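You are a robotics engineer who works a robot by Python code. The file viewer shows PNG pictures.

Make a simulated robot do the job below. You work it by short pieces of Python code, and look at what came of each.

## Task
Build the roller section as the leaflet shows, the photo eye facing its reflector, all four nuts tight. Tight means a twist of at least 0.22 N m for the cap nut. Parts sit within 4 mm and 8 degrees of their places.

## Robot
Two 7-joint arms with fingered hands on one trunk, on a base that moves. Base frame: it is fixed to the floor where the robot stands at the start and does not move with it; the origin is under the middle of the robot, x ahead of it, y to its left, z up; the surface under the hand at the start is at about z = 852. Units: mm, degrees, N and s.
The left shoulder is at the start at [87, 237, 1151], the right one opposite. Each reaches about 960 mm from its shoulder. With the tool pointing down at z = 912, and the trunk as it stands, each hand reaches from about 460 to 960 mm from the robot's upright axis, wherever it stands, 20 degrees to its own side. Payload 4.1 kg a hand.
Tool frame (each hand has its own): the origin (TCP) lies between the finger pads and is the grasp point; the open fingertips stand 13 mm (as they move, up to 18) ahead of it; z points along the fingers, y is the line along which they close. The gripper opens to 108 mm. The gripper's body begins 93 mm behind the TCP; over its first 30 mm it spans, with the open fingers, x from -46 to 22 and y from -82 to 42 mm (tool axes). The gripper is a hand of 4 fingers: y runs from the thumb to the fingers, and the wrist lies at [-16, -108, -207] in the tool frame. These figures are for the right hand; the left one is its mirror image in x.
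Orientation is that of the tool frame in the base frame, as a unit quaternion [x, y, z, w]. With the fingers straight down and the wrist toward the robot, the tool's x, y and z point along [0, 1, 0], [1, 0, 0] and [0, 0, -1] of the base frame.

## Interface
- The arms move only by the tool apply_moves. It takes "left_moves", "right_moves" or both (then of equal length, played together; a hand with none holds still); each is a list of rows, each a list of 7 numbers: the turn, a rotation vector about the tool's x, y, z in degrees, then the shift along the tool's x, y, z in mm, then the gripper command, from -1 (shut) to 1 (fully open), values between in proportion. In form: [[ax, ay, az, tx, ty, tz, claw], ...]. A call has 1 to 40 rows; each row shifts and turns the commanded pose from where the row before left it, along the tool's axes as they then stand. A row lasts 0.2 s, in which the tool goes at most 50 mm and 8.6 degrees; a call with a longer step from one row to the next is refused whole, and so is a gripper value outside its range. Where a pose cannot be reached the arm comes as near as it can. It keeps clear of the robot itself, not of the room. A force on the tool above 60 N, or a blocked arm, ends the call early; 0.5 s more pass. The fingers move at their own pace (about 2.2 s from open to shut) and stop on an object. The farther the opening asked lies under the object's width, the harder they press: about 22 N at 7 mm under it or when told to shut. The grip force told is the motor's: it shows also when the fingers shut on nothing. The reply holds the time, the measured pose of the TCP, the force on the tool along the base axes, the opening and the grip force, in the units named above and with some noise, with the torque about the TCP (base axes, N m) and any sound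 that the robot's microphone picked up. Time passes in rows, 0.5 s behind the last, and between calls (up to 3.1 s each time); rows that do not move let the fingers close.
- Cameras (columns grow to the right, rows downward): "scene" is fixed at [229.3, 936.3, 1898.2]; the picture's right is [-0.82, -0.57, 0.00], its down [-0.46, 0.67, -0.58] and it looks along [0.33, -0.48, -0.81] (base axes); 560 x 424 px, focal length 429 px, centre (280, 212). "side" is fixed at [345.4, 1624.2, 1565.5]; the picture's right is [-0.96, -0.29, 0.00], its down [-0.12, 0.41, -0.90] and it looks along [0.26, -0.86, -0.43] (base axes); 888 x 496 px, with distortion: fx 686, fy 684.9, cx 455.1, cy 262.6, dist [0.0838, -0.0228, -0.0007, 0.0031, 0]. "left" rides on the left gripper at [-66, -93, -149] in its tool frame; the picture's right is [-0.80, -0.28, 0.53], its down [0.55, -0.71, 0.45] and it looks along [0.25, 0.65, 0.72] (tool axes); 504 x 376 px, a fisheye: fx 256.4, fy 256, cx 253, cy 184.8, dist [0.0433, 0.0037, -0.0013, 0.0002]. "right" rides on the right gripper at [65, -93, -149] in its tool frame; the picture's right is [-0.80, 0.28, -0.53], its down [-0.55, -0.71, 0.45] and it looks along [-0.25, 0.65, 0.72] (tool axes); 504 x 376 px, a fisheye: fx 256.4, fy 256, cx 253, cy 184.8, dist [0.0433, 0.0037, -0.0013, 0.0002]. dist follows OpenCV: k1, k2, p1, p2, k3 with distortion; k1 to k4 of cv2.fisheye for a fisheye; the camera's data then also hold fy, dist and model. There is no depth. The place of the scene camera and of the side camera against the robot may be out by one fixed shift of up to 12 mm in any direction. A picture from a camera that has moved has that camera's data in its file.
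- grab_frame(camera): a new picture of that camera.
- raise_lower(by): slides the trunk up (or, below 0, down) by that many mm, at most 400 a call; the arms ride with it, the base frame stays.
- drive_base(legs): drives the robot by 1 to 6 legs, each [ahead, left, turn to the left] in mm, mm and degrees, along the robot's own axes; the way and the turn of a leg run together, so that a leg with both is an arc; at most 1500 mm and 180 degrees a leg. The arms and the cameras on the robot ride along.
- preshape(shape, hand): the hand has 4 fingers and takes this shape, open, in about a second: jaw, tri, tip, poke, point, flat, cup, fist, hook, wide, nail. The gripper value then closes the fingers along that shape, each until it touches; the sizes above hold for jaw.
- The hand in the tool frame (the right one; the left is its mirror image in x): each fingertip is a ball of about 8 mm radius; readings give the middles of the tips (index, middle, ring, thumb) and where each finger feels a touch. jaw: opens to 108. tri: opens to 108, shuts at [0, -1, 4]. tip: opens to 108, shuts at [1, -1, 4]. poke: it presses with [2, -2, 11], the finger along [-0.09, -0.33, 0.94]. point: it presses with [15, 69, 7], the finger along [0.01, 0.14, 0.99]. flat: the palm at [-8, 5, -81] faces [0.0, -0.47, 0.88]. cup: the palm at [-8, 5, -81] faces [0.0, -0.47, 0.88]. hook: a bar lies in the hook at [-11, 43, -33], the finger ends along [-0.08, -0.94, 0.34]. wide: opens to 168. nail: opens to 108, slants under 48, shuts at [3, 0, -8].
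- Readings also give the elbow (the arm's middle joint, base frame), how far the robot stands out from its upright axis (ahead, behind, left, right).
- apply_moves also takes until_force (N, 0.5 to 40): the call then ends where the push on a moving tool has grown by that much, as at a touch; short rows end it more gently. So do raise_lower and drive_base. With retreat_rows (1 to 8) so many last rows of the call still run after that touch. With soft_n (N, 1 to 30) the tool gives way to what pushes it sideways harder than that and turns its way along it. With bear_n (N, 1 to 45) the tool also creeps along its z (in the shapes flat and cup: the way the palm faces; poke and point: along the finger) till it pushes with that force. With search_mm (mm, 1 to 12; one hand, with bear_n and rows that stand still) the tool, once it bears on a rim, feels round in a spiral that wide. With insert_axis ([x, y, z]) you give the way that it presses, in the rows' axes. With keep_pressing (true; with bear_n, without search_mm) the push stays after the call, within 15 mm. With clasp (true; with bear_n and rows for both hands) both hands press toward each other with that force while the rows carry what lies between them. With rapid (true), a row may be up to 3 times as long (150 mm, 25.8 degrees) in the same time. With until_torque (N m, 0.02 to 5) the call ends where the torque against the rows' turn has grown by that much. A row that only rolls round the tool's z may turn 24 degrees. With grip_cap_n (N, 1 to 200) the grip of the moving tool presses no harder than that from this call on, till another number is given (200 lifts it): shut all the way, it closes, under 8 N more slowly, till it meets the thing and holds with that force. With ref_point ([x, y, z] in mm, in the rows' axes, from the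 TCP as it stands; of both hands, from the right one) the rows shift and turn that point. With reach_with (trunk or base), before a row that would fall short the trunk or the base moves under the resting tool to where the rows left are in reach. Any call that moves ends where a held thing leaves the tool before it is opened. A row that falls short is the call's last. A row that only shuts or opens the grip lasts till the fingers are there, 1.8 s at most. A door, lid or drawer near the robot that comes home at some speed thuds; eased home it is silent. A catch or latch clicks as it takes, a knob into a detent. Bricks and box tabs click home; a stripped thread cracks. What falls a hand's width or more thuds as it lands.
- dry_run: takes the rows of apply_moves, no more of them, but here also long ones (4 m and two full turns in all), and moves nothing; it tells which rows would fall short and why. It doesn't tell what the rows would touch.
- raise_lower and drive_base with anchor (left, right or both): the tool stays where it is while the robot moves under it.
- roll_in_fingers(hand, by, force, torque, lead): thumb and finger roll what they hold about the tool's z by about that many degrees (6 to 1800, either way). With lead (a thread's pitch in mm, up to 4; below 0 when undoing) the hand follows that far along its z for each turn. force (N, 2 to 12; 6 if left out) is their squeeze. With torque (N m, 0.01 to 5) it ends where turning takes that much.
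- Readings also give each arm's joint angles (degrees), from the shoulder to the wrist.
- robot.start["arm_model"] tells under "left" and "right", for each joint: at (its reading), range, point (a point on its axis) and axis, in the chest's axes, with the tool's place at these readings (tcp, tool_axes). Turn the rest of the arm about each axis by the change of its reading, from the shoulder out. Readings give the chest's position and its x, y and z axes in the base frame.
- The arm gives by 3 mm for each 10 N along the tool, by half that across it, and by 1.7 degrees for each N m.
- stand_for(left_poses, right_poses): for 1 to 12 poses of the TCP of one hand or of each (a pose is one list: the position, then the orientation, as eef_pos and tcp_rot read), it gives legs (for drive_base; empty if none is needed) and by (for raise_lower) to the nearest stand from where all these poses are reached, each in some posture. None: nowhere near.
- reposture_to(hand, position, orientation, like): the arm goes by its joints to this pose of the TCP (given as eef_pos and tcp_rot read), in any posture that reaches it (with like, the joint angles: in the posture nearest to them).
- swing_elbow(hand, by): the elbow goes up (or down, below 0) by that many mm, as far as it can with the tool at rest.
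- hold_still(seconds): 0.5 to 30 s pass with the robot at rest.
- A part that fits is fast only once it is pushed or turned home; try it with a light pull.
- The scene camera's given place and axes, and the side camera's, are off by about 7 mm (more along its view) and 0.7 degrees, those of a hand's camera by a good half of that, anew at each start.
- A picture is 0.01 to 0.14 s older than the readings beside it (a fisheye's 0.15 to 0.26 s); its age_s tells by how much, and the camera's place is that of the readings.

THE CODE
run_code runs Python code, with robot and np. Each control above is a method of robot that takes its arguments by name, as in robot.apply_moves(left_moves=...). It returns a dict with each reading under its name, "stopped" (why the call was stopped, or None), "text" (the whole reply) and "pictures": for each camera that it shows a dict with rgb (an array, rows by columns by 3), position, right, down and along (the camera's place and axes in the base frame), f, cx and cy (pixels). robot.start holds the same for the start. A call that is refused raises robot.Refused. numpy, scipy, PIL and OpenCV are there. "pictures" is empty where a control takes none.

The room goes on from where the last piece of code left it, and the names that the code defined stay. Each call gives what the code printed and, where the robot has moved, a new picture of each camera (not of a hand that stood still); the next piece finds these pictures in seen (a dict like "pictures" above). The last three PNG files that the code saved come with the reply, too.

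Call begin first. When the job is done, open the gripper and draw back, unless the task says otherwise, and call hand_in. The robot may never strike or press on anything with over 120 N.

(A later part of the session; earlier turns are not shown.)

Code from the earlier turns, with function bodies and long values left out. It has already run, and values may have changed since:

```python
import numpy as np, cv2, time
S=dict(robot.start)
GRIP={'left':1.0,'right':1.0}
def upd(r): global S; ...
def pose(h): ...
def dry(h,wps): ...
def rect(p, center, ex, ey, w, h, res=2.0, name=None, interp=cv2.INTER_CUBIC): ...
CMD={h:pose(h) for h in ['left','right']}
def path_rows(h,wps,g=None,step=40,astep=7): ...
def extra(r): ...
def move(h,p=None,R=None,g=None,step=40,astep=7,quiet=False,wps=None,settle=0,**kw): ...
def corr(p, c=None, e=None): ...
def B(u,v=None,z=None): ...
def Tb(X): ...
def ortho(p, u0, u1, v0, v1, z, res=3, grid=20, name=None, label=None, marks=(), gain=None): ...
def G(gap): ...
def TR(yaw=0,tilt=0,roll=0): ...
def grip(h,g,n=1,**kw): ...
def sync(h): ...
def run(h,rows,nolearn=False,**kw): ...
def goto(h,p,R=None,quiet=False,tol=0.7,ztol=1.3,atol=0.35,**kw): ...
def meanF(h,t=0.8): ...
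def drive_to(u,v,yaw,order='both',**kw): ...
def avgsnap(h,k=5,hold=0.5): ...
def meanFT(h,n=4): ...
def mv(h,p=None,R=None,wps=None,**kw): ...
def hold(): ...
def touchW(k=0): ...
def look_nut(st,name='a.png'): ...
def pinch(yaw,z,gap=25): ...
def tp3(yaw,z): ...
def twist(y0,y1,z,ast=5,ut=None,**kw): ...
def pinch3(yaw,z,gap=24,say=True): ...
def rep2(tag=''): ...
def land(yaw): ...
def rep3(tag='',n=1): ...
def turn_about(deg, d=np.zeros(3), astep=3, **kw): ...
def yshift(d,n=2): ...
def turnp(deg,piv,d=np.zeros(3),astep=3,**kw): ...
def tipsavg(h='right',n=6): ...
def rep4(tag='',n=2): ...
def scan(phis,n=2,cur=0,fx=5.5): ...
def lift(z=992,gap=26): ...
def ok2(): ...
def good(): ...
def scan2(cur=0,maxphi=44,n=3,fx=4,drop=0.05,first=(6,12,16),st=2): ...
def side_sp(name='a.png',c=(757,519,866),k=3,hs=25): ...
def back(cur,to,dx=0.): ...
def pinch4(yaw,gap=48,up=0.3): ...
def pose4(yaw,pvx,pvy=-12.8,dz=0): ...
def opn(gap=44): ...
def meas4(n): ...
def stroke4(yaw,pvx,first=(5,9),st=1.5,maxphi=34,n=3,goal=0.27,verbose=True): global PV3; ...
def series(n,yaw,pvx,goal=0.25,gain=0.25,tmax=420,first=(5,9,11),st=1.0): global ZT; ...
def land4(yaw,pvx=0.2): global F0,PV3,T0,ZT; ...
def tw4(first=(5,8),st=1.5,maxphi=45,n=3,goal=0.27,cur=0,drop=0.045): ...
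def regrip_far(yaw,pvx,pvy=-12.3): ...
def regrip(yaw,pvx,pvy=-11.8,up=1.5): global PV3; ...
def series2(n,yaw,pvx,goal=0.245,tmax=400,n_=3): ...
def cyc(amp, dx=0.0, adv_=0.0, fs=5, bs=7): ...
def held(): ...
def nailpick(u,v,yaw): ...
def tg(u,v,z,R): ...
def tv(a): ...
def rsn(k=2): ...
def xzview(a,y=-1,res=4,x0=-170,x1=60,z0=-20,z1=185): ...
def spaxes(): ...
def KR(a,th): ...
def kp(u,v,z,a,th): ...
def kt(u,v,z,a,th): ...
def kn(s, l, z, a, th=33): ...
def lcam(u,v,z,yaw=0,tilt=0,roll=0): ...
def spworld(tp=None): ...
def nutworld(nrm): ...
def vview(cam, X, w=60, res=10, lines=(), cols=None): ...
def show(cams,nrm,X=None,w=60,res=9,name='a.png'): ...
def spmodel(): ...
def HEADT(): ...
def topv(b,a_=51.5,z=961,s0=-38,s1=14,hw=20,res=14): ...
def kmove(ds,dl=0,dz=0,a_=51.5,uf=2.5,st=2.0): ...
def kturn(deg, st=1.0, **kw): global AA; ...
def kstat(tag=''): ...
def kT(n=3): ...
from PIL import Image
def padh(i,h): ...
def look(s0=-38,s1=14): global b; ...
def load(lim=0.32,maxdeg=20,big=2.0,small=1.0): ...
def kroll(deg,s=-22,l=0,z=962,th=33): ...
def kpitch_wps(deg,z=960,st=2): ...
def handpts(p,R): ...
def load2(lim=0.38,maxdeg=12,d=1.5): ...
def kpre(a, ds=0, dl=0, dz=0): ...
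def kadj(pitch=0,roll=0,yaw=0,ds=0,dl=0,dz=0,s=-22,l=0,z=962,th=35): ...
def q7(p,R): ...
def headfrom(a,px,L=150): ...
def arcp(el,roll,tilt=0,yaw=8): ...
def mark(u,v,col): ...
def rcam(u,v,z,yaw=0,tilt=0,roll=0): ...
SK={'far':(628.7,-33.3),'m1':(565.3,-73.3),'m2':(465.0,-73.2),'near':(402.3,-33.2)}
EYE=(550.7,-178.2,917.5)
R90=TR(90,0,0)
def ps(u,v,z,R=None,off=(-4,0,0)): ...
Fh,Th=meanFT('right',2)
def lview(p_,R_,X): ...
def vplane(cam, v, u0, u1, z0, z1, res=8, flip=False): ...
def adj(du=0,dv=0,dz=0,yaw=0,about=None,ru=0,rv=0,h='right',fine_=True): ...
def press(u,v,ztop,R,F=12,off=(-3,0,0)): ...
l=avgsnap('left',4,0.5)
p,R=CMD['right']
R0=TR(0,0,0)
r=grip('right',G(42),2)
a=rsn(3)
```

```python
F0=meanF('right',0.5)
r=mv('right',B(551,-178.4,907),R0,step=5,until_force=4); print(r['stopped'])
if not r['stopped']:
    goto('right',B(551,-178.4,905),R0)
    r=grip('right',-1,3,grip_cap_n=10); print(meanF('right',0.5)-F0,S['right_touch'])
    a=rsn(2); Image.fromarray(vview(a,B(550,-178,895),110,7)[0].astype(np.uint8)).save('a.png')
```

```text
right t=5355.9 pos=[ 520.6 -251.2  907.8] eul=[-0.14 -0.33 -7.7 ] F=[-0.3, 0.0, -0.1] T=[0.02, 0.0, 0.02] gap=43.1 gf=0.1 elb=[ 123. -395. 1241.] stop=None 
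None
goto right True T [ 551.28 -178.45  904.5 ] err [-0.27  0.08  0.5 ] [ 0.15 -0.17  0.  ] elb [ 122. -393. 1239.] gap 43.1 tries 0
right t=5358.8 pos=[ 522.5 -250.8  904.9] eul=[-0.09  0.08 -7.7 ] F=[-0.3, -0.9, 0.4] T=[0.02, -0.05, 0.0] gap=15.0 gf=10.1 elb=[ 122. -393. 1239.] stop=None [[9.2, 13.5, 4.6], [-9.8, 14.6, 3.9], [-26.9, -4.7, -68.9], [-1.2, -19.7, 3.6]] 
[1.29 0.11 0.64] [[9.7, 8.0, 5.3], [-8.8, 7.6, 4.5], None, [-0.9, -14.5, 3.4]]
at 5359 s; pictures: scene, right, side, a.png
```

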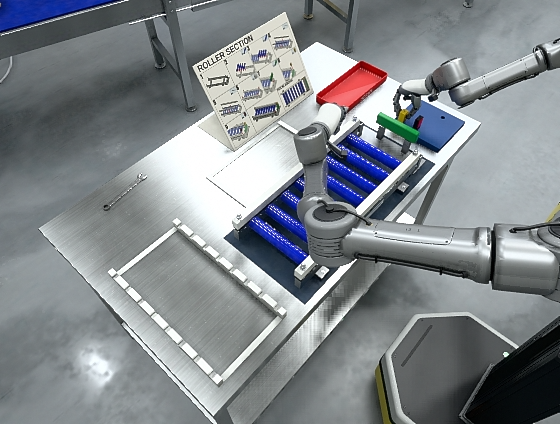

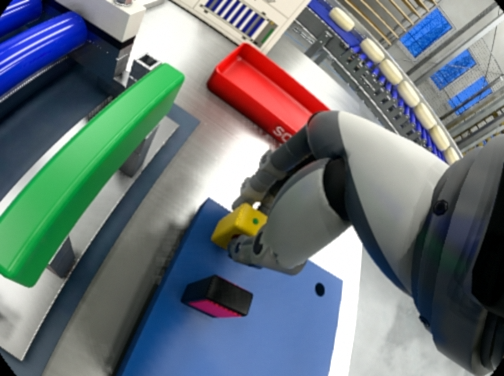

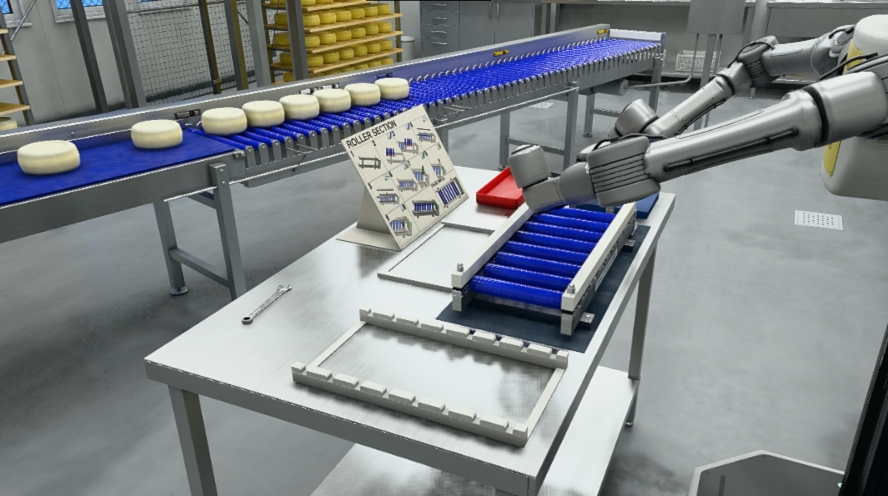

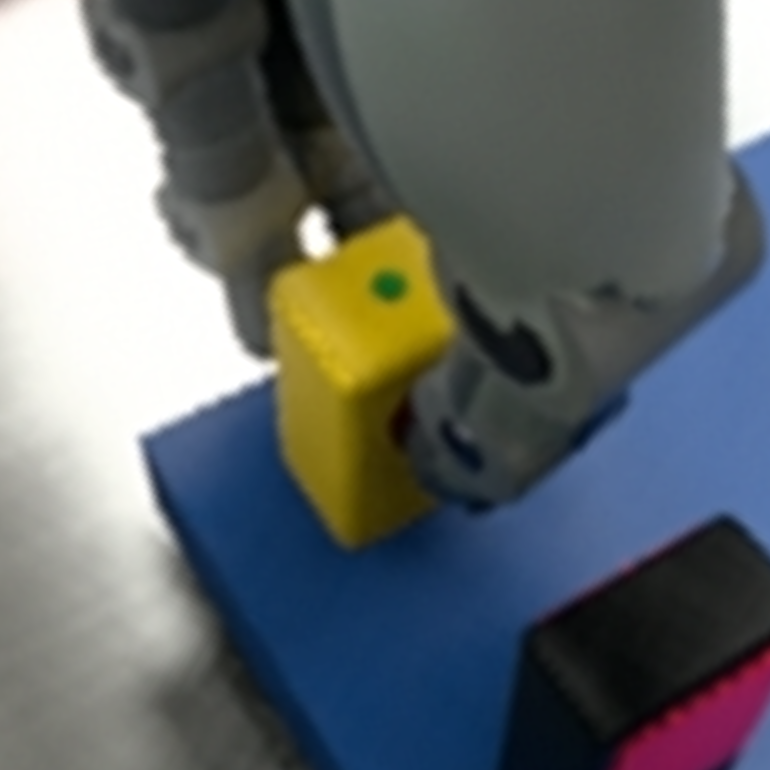

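```python
p,R=CMD['right']
r=run('right',path_rows('right',[(p+[0,0,25],R)],step=3),nolearn=True,until_force=8); print(r['stopped'],meanF('right',0.5)-F0,hold())
assert not r['stopped']
mv('right',wps=[(np.r_[p[:2],1010],R0),(B(632,-150,1010),R0),(B(632,-33.3,1010),R0)],step=15,quiet=True)
goto('right',B(632,-33.3,976),R0)
Fh,Th=meanFT('right',2); print(Fh,hold())
def uplane(cam,u,v0,v1,z0,z1,res=8):
    # vertical plane u=const; picture left = +v
    im=rect(corr(cam),B(u,(v0+v1)/2,(z0+z1)/2),B(0,-1,0),np.array([0,0,-1.]),v1-v0,z1-z0,res).copy()
    for v in np.arange(np.ceil(v0/10)*10,v1,10):
        x=int((v1-v)*res); cv2.putText(im,'%d'%v,(x-12,12),0,0.4,(255,0,0),1)
        for z in np.arange(np.ceil(z0/10)*10,z1,10): cv2.circle(im,(x,int((z1-z)*res)),1,(255,0,0),-1)
    for z in np.arange(np.ceil(z0/10)*10,z1,10): cv2.putText(im,'%d'%z,(2,int((z1-z)*res)+4),0,0.4,(255,0,0),1)
    return im
a=rsn(3); l=avgsnap('left',4,0)
print(Tb(corr(a)['position']),Tb(corr(l)['position']))
X=B(628.7,-33.3,945)
Image.fromarray(np.hstack([vview(a,X,110,8)[0],vview(l,X,110,8)[0]]).astype(np.uint8)).save('a.png')
```

```text
None [0.45 0.13 0.05] ([[8.7, 8.0, 4.3], [-9.4, 8.0, 4.6], [-1.3, -13.8, 3.5]], 16.0, 9.4)
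goto right True T [631.94 -33.93 975.7 ] err [0.14 0.62 0.3 ] [ 0.24 -0.1   0.  ] elb [ 237. -317. 1251.] gap 15.5 tries 1
[-0.29  0.08 -0.45] ([[9.9, 7.7, 5.2], [-9.9, 8.3, 5.2], [-1.2, -13.5, 2.9]], 15.5, 9.8)
[ 528.56   29.49 1130.22] [ 507.73  245.09 1077.52]
at 5369 s; pictures: scene, right, side, a.png
```

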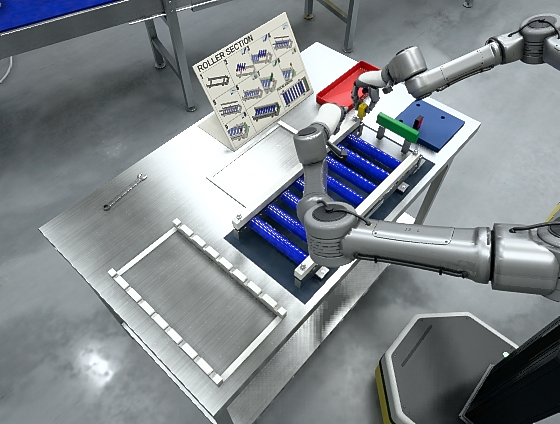

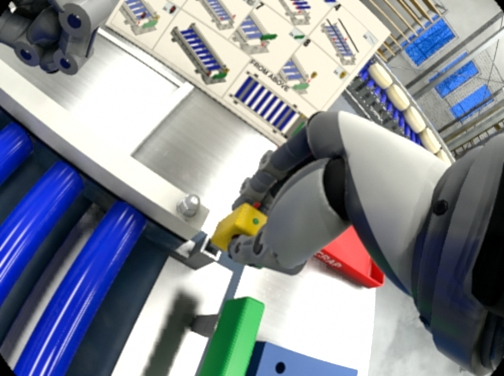

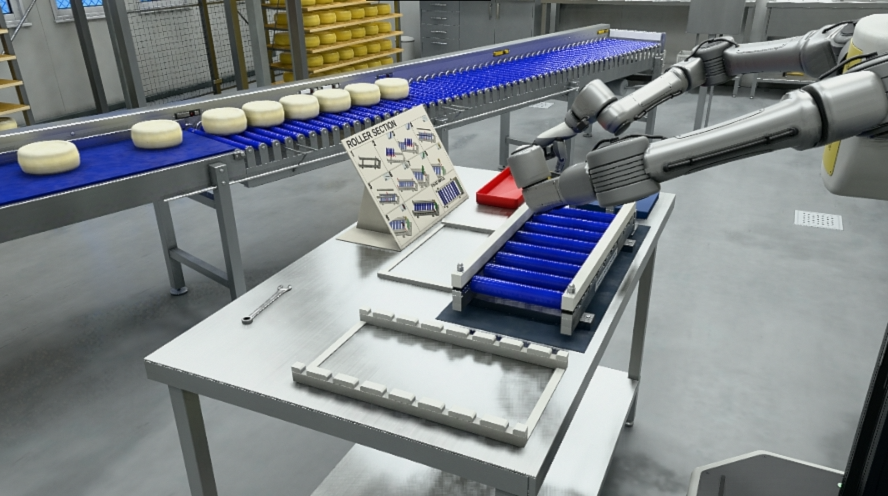

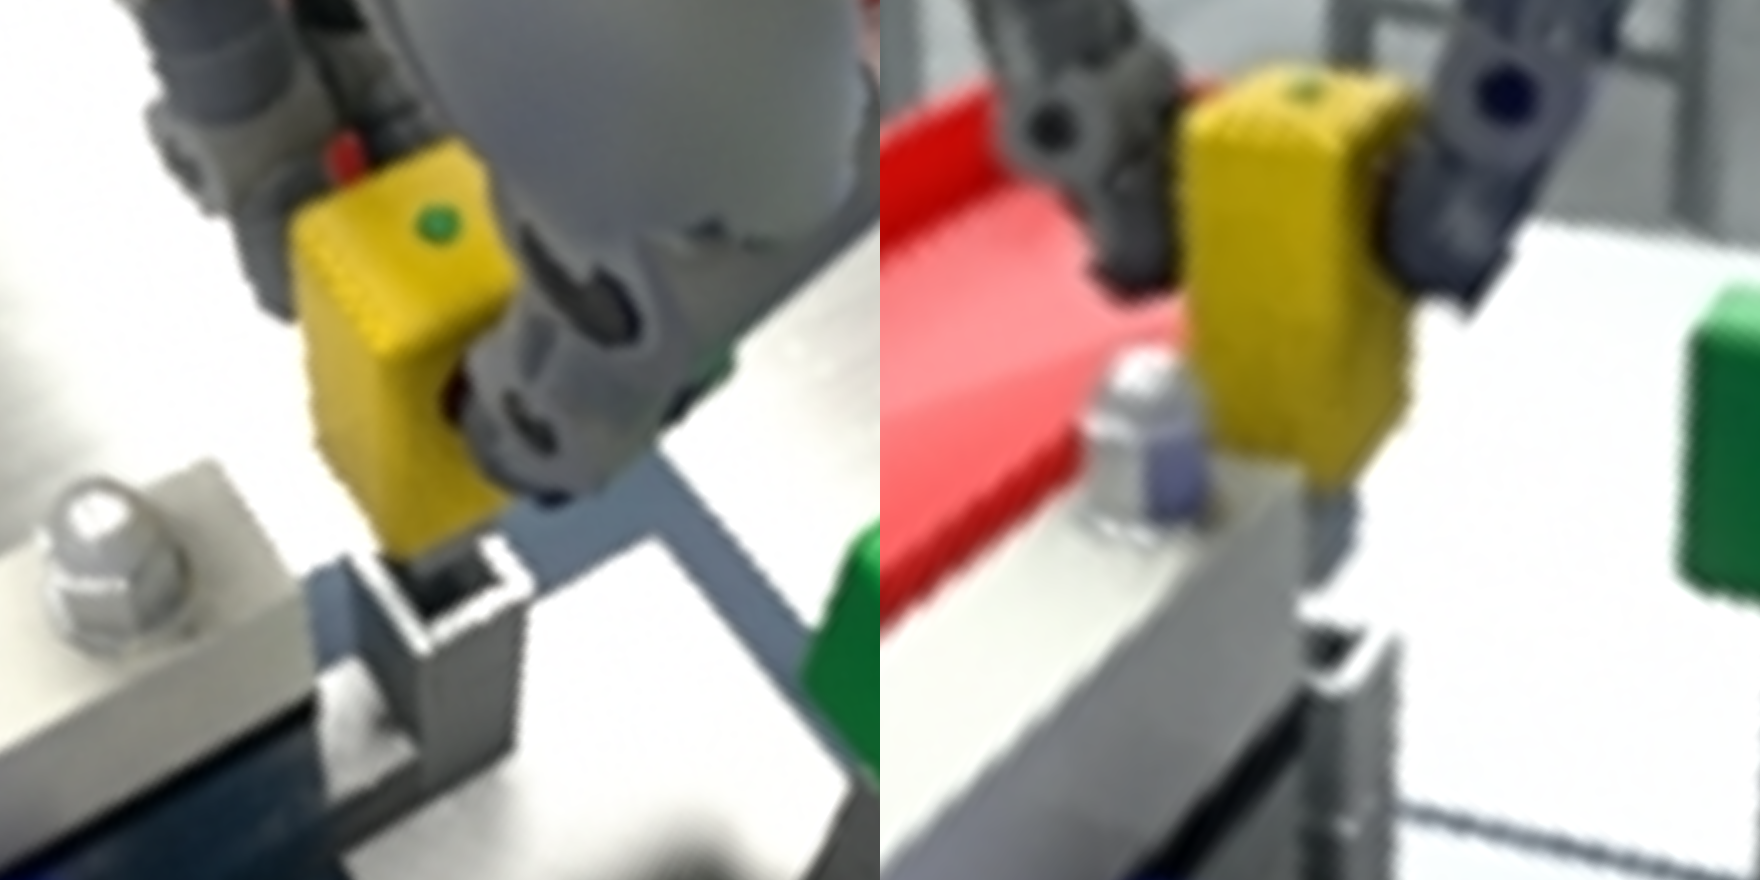

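```python
def boxl(u,v,z0,z1,du,dv):
    q=[(-1,-1),(1,-1),(1,1),(-1,1),(-1,-1)]
    L=[np.array([B(u+a_*du/2,v+b_*dv/2,z) for a_,b_ in q]) for z in (z0,z1)]
    if z1!=z0: L+=[np.array([B(u+a_*du/2,v+b_*dv/2,z) for z in (z0,z1)]) for a_,b_ in q[:4]]
    return L
def ovl(cams,sk,zb,du,dv,hb,off=(0,0),w=90,res=10,name='a.png',zc=None):
    u,v=sk; L1=boxl(u,v,915,915,20,20)[:1]+boxl(u,v,915,915,13.3,13.3)[:1]; L2=boxl(u+off[0],v+off[1],zb,zb+hb,du,dv)+boxl(u+off[0],v+off[1],zb-18,zb,12,12)
    X=B(u,v,zc or zb+5)
    Image.fromarray(np.hstack([vview(k,X,w,res,L1+L2,[(255,0,0)]*len(L1)+[(0,255,0)]*len(L2))[1] for k in cams]).astype(np.uint8)).save(name)
ovl([a,l],SK['far'],942.3,22,24,44)
```

```text
at 5369 s; pictures: a.png
```

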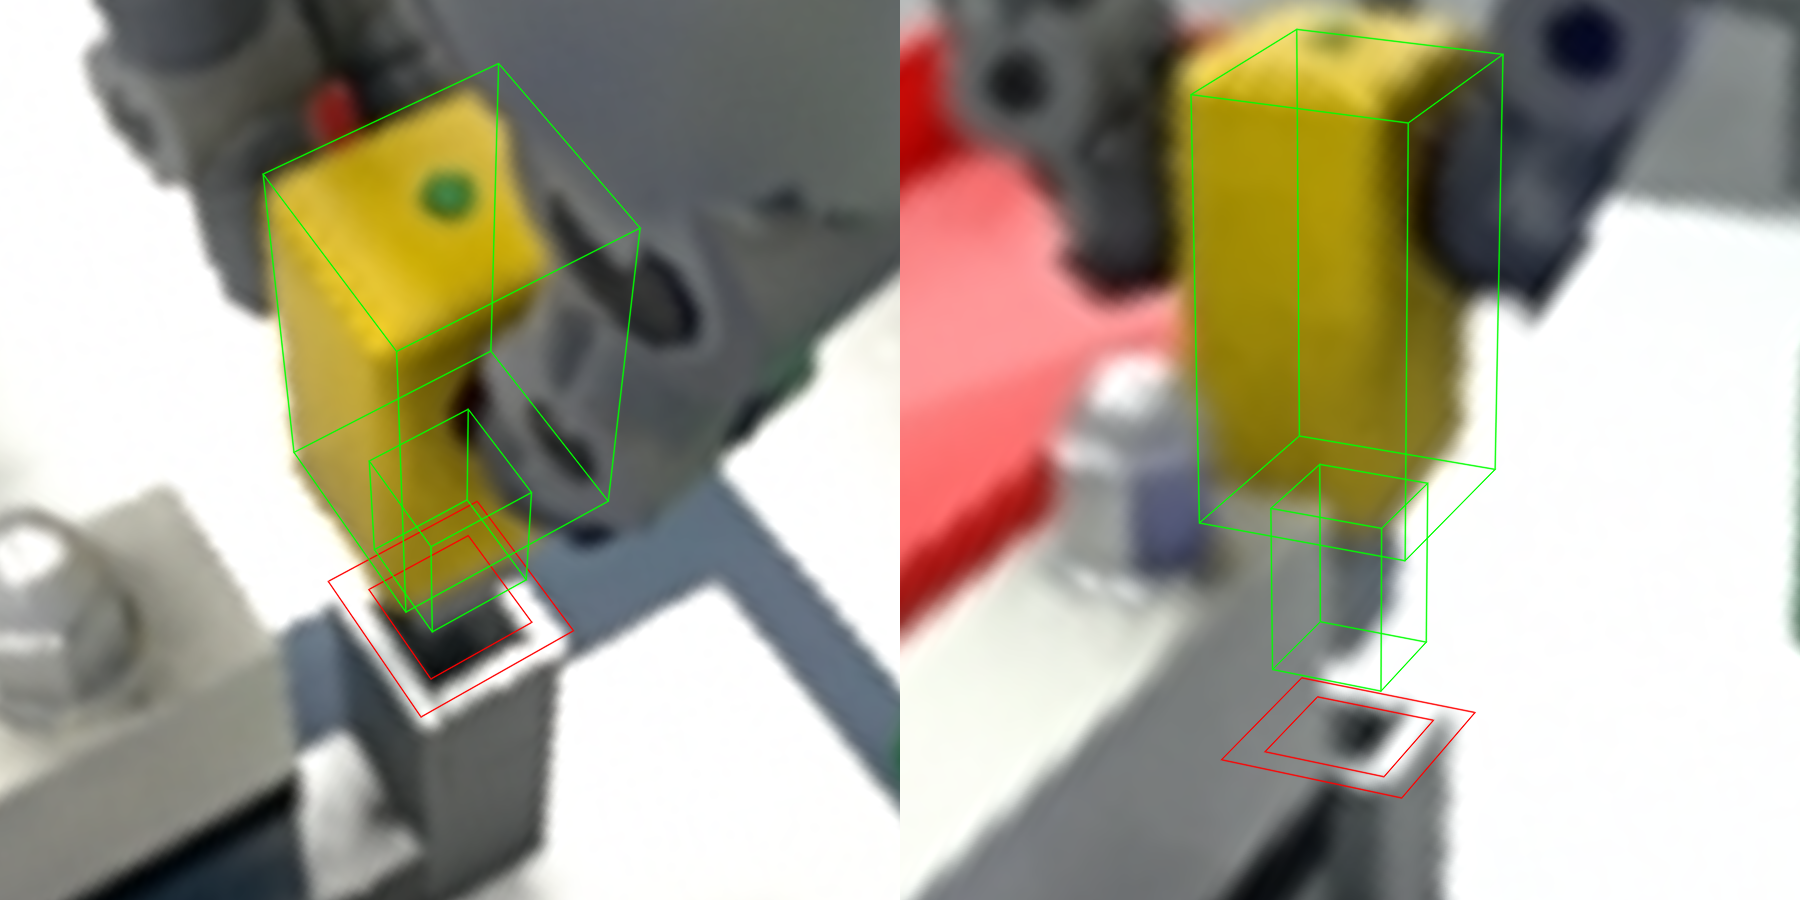

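```python
p,R=CMD['right']
r=run('right',path_rows('right',[(p+[0,0,-33],R)],step=1.5),nolearn=True,until_force=3); print(r['stopped'],Tb(pose('right')[0]))
print(meanFT('right',2),Fh,hold())
a=rsn(3); l=avgsnap('left',4,0)
ovl([a,l],SK['far'],915.5,22,24,44,zc=935)
```

```text
stopped in row 21 (right hand): the force on the tool changed by as much as was asked; the commanded pose now lies on the row's line, as far along as the tool got [632.04 -33.11 948.3 ]
(array([0.08, 0.23, 0.99]), array([0.01, 0.  , 0.01])) [-0.29  0.08 -0.45] ([[10.6, 8.0, 4.8], [-8.7, 7.1, 5.5], [-1.0, -14.8, 2.1]], 15.3, 10.0)
at 5375 s; pictures: scene, right, side, a.png
```

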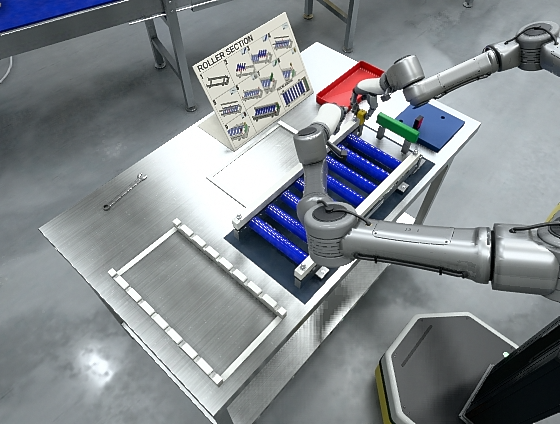

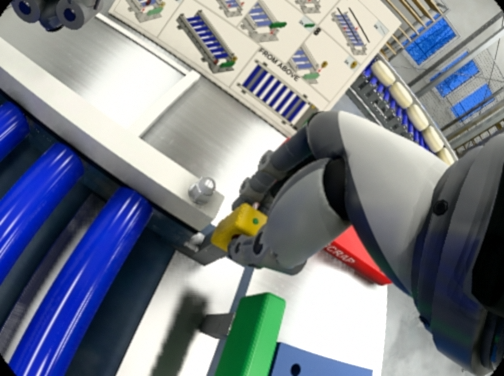

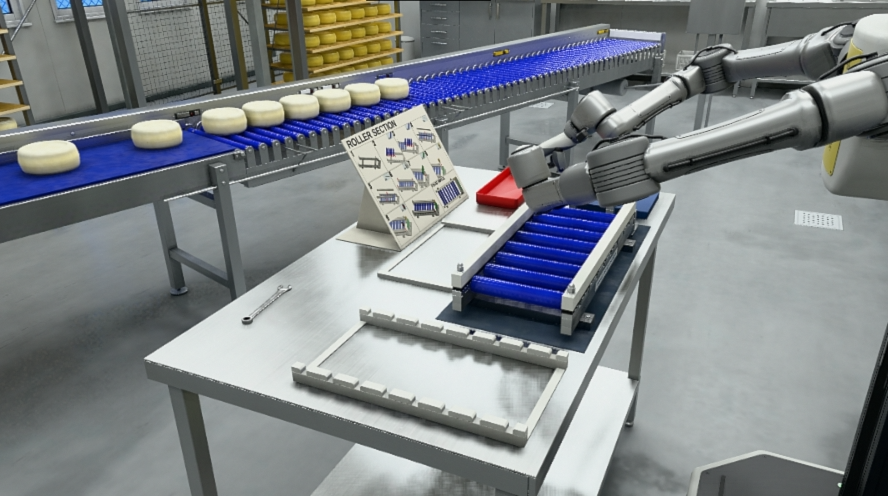

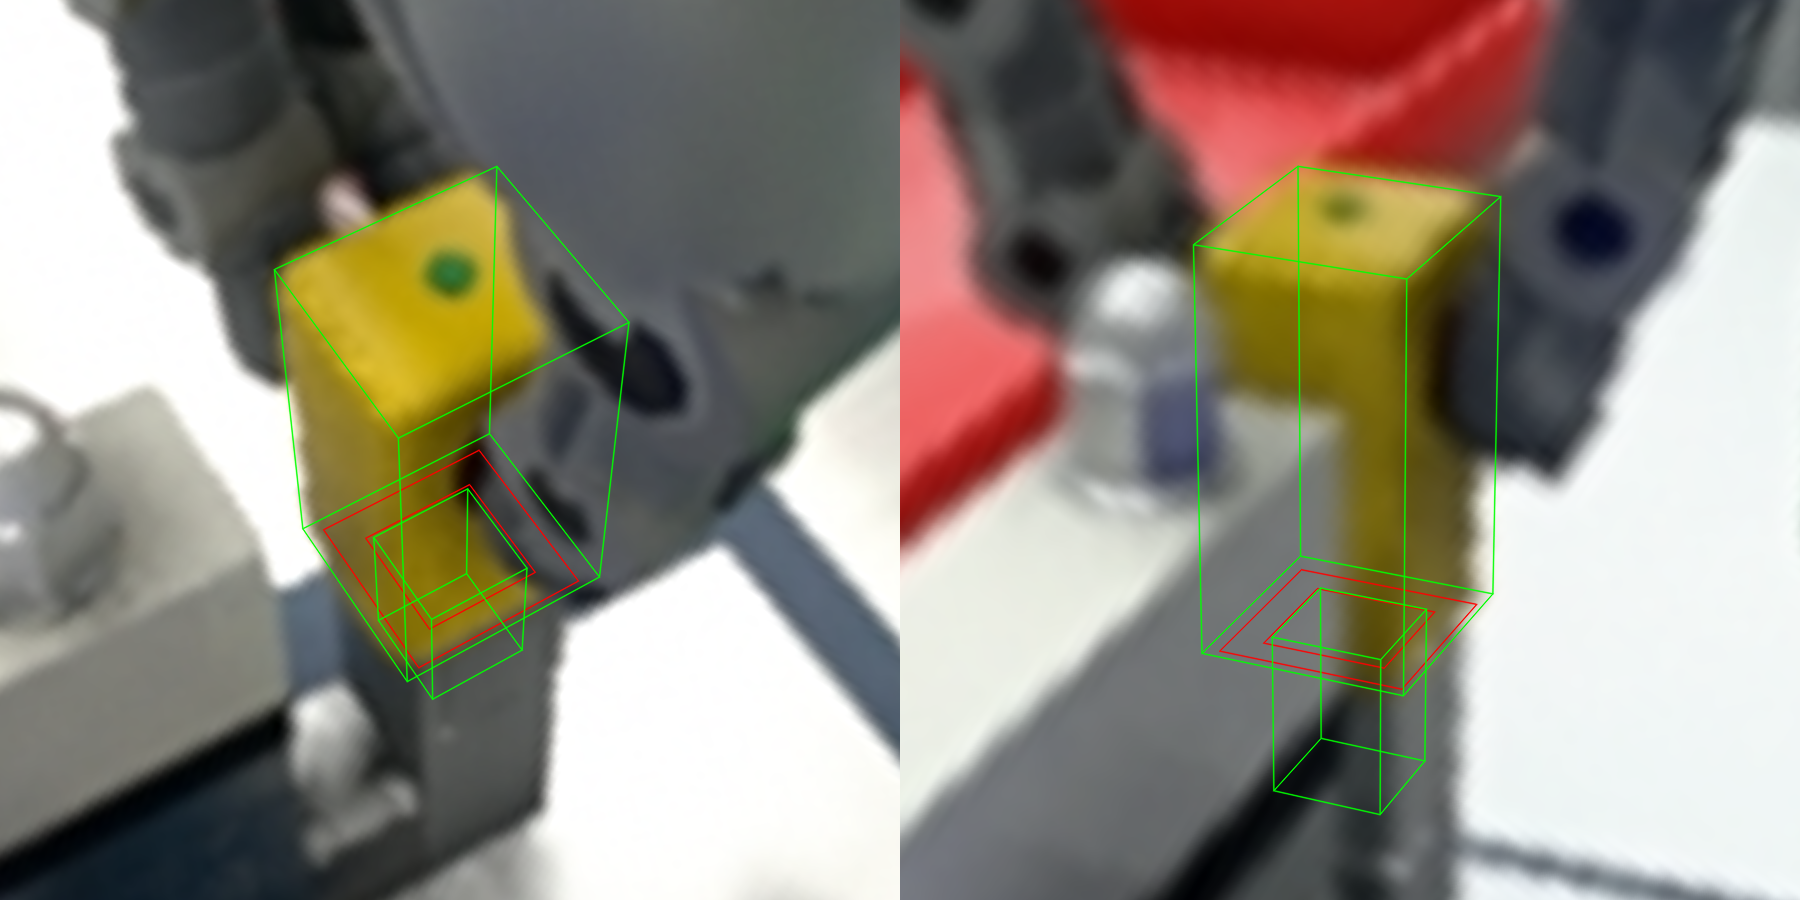

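```python
opn(42); sync('right')
p,R=CMD['right']; move('right',np.r_[p[:2],990],R,step=8,quiet=True)
r=grip('right',-1,2)
press(628.7,-33.3,960,R0,F=10,off=(0,0,0))
p,R=CMD['right']; move('right',np.r_[p[:2],1010],R,step=8,quiet=True)
mv('right',wps=[(B(600,-170,1010),R0),(B(493,-178.7,1000),R0)],g=G(34),step=25,quiet=True)
goto('right',B(493,-178.7,945),R0)
print(S['right_joint angles'],S['right_fingertips'])
a=rsn(3); ortho(corr(a),450,530,-215,-140,919.5,res=9,grid=10,name='a.png');
```

```text
right t=5381.1 pos=[ 621.4 -117.2  991.4] eul=[-0.25  0.06 -7.7 ] F=[-0.5, 0.1, -0.5] T=[0.02, -0.02, 0.0] gap=0.0 gf=9.5 elb=[ 236. -324. 1254.] stop=None [[9.2, 6.0, 4.2], [-10.0, 2.7, 2.4], [-26.4, -8.0, -64.9], [1.9, -4.2, 1.2]] 
touch z 974.5 pressed z 974.8 [-0.16  0.18  9.74]  [] 
goto right True T [ 492.96 -178.46  943.8 ] err [ 0.01 -0.24  1.2 ] [-0.15  0.17  0.17] elb [  79. -412. 1267.] gap 31.3 tries 6
[43.8, 76.9, -74.2, 117.1, 27.3, -48.1, 78.0] [[10.3, 24.3, 3.6], [-8.4, 25.0, 5.4], [-27.7, -7.6, -59.8], [-2.3, -25.0, 4.5]]
at 5396 s; pictures: scene, right, side, a.png
```

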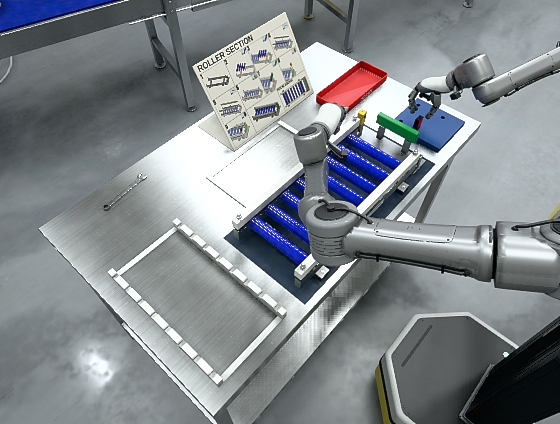

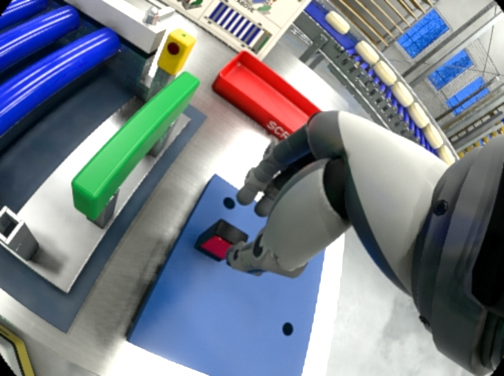

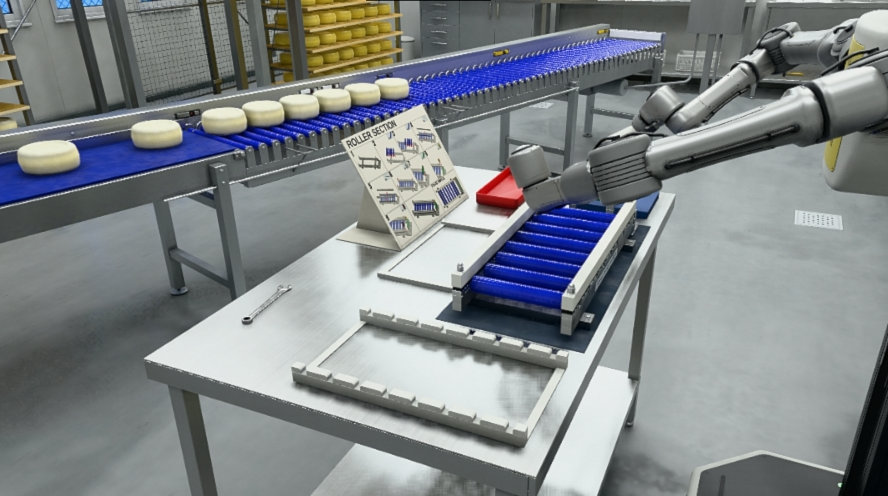

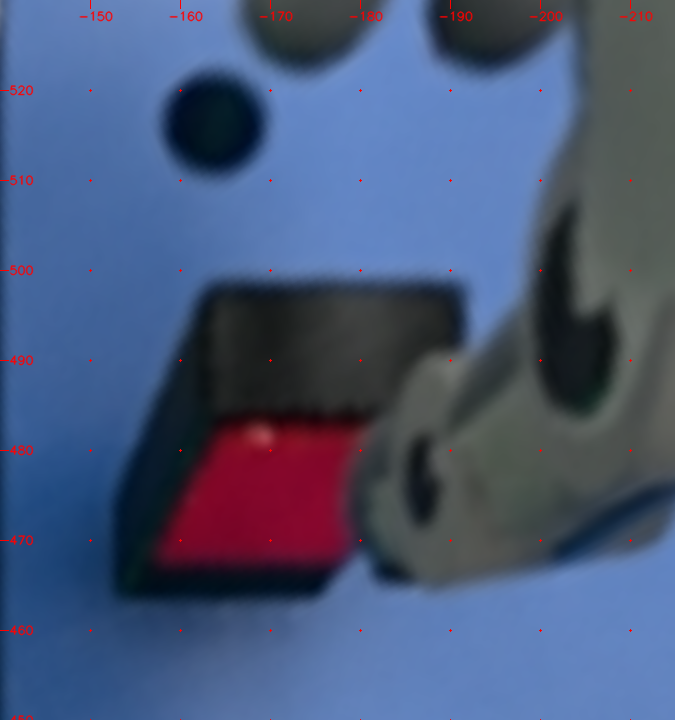

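```python
print(dry('right',[(B(493,-178,908),R0),(B(493,-178,1010),R0),(B(405,-150,1010),R0),(B(405,-33,1005),R0),(B(405,-33,950),R0)])[:200])
F0=meanF('right',0.5)
r=mv('right',B(492.5,-178,910),R0,step=5,until_force=4); print(r['stopped'])
if not r['stopped']:
    goto('right',B(492.5,-178,908),R0)
    r=grip('right',-1,3,grip_cap_n=10); print(meanF('right',0.5)-F0,S['right_touch'],Tb(pose('right')[0]))
    a=rsn(2); i1=vview(a,B(490,-178,895),110,7)[0]
    p,R=CMD['right']
    r=run('right',path_rows('right',[(p+[0,0,28],R)],step=3),nolearn=True,until_force=8); print(r['stopped'],meanF('right',0.5)-F0,hold())
    a=rsn(2); i2=vview(a,B(490,-178,923),110,7)[0]
    Image.fromarray(np.hstack([i1,i2]).astype(np.uint8)).save('a.png')
```

```text
every row is in reach
right fingertips at the last pose, as now bent (base frame): [[422.0, -80.0, 946.0], [420.0, -99.0, 945.0], [385.0, -113.0, 1010.0], [372.0, -86.0, 946.0]]
right t=5398.7 pos=[ 464.2 -241.5  908.6] eul=[ 0.08  0.09 -7.7 ] F=[0.1, 0.0, -0.1] T=[-0.05, -0.02, 0.0] gap=31.3 gf=0.1 elb=[  85. -411. 1242.] stop=None 
None
goto right False T [ 492.75 -179.19  907.7 ] err [-0.09  1.22  0.3 ] [-0.09 -0.08  0.  ] elb [  81. -410. 1244.] gap 31.3 tries 6
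right t=5405.2 pos=[ 464.3 -243.6  907.7] eul=[ 0.08  0.09 -7.7 ] F=[-0.3, -0.5, -0.4] T=[-0.03, -0.02, 0.01] gap=10.6 gf=10.6 elb=[  81. -410. 1244.] stop=None [[9.4, 13.9, 3.1], [-8.5, 12.7, 4.4], [-26.6, -5.9, -69.6], [-0.2, -14.2, 3.8]] 
[0.19 0.28 0.52] [[9.6, 9.0, 4.2], [-8.6, 8.7, 3.8], None, [-0.4, -8.3, 3.3]] [ 492.85 -179.18  907.7 ]
None [ 0.41 -0.17  0.14] ([[8.9, 7.6, 4.0], [-8.8, 7.3, 4.2], [0.4, -7.5, 4.0]], 10.3, 10.2)
at 5409 s; pictures: scene, right, side, a.png
```

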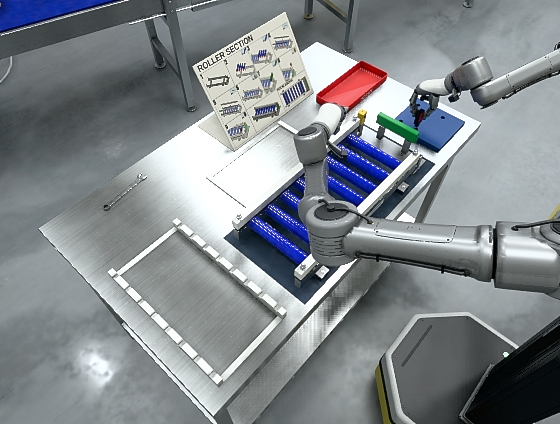

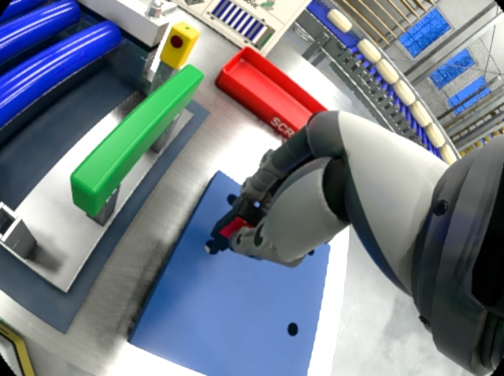

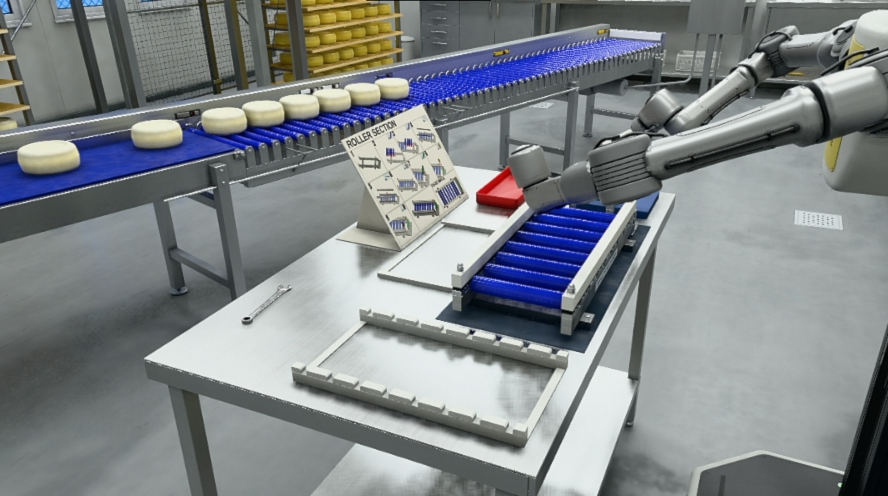

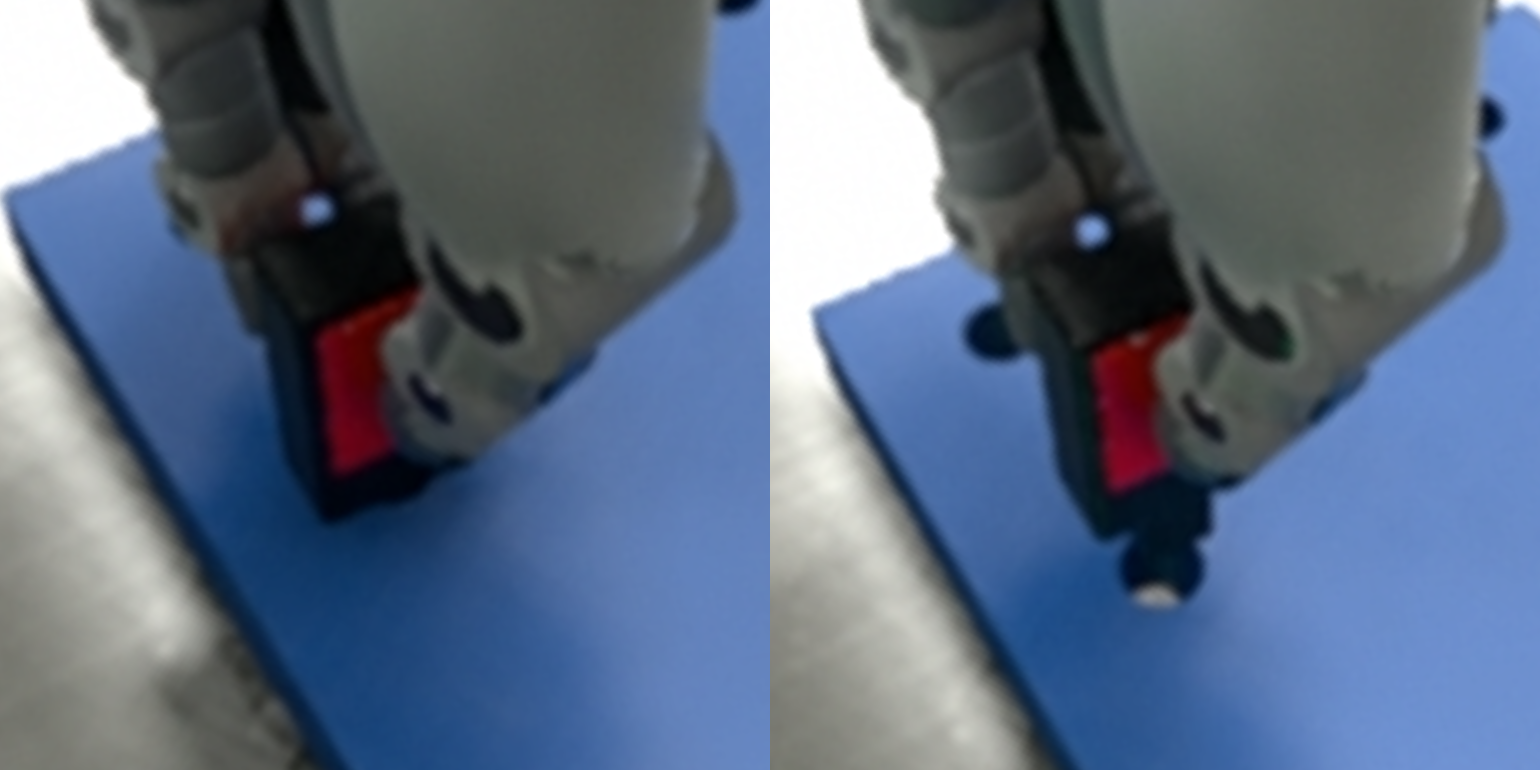

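```python
p,R=CMD['right']; mv('right',np.r_[p[:2],1012],R,step=10,quiet=True)
drive_to(-160,184,0)
mv('left',B(600,125,1010),TR(-70,-35),quiet=True)
mv('right',wps=[(B(402.5,-130,1012),R0),(B(402.5,-34.3,1012),R0)],step=15,quiet=True)
goto('right',B(402.5,-34.3,977),R0)
Fh,Th=meanFT('right',2); print(Fh,hold(),S['right_joint angles'])
a=rsn(3); l=avgsnap('left',4,0)
ovl([a,l],SK['near'],pose('right')[0][2]-36.2,15,30,50)
```

```text
base [-157.51  182.04] -0.4 None 
goto right True T [403.03 -34.31 975.8 ] err [-0.52  0.08  1.2 ] [ 0.08 -0.09 -0.16] elb [  96. -371. 1221.] gap 9.9 tries 0
[ 0.29 -0.03 -0.6 ] ([[10.5, 7.8, 4.2], [-8.9, 8.2, 3.0], [0.4, -9.0, 3.6]], 9.1, 10.1) [49.3, 64.6, -74.0, 131.4, 25.4, -74.2, 87.3]
at 5418 s; pictures: scene, right, left, side, a.png
```

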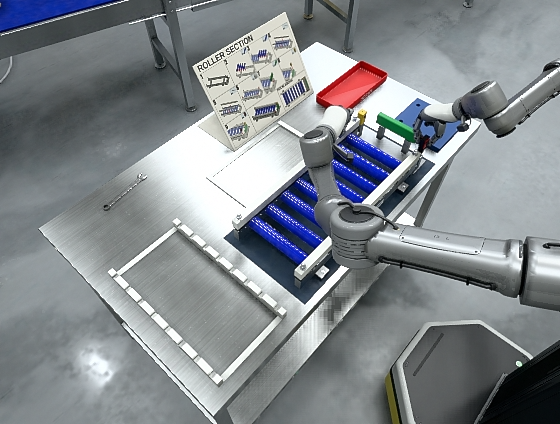

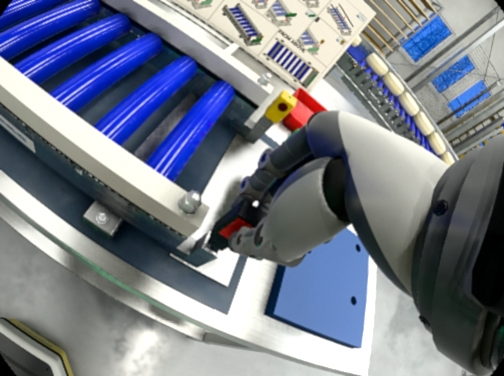

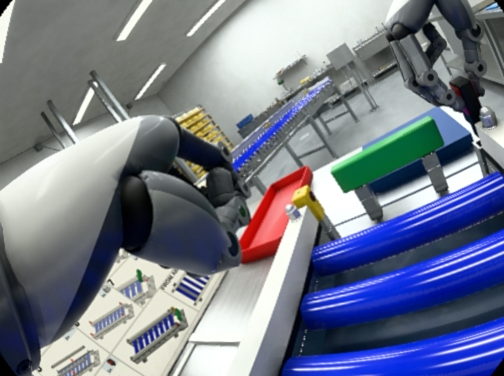

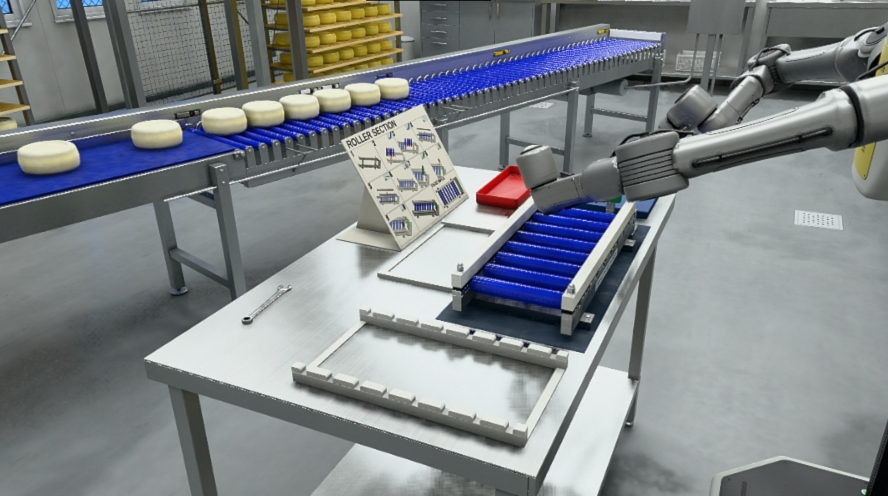

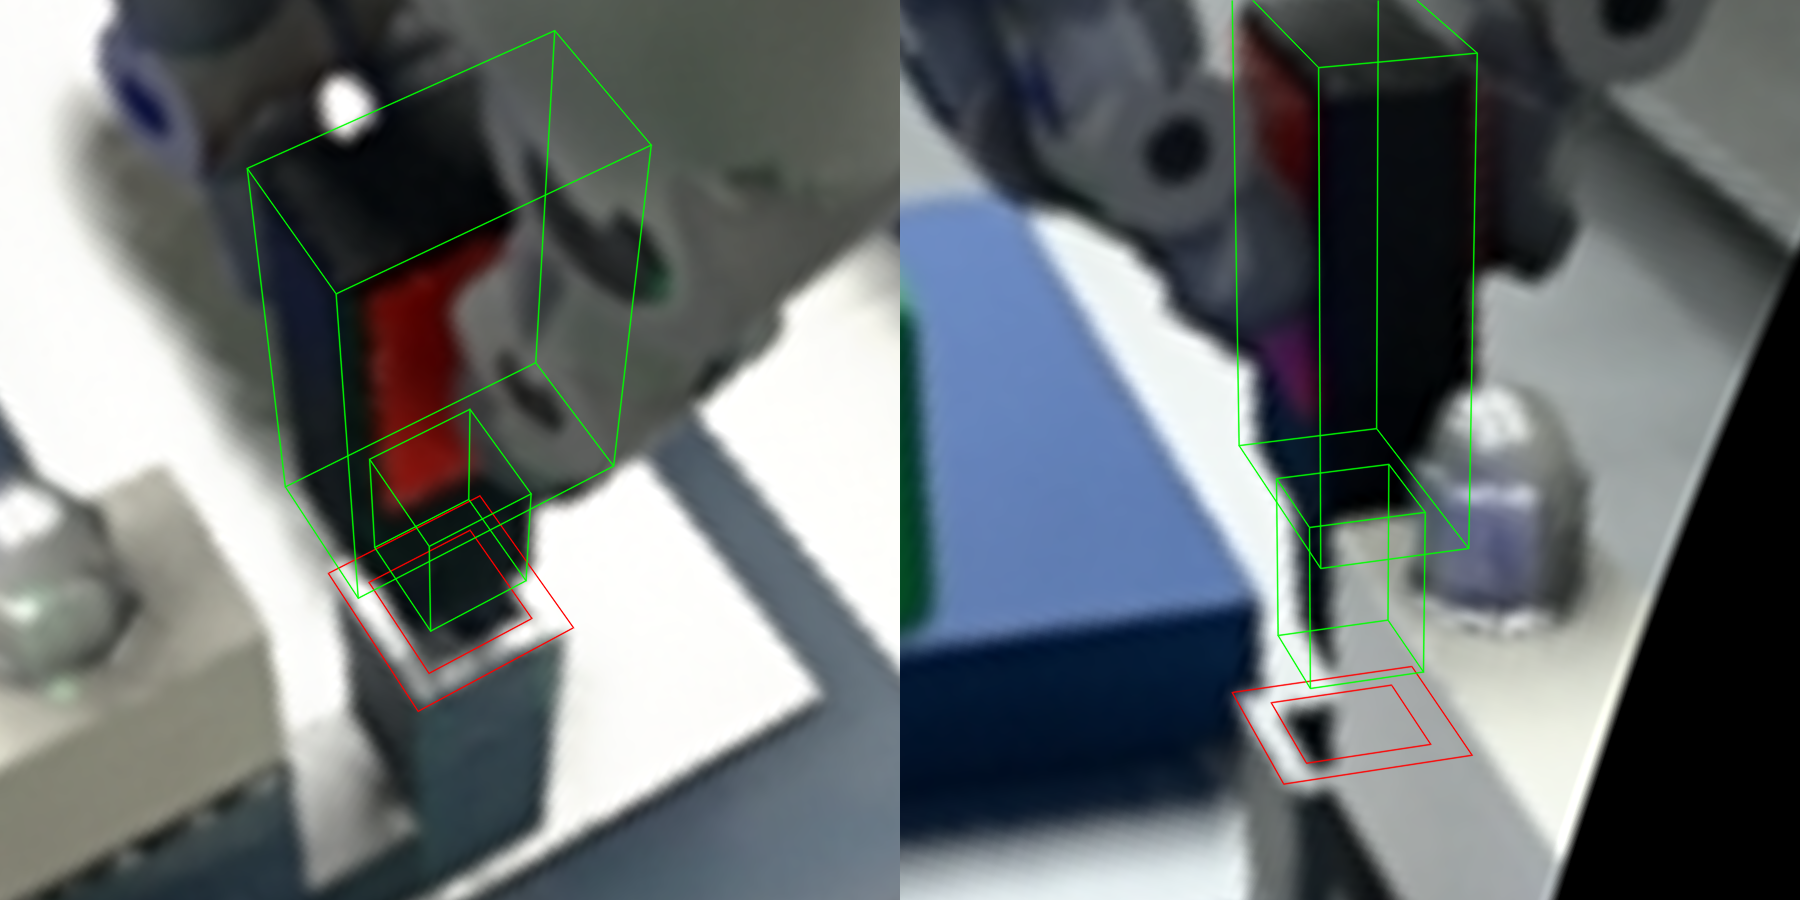

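```python
p,R=CMD['right']
r=run('right',path_rows('right',[(p+[0,0,-31],R)],step=1.5),nolearn=True,until_force=3); print(r['stopped'],Tb(pose('right')[0]))
print(meanFT('right',2),Fh,hold())
a=rsn(3); l=avgsnap('left',4,0)
ovl([a,l],SK['near'],915.5,15,30,50,zc=935)
```

```text
stopped in row 19 (right hand): the force on the tool changed by as much as was asked; the commanded pose now lies on the row's line, as far along as the tool got [403.76 -34.51 951.8 ]
(array([0.66, 0.23, 0.1 ]), array([-0.01, -0.03,  0.  ])) [ 0.29 -0.03 -0.6 ] ([[9.6, 8.6, 4.4], [-9.6, 7.3, 4.5], [0.0, -7.5, 2.3]], 10.5, 9.6)
at 5423 s; pictures: scene, right, side, a.png
```

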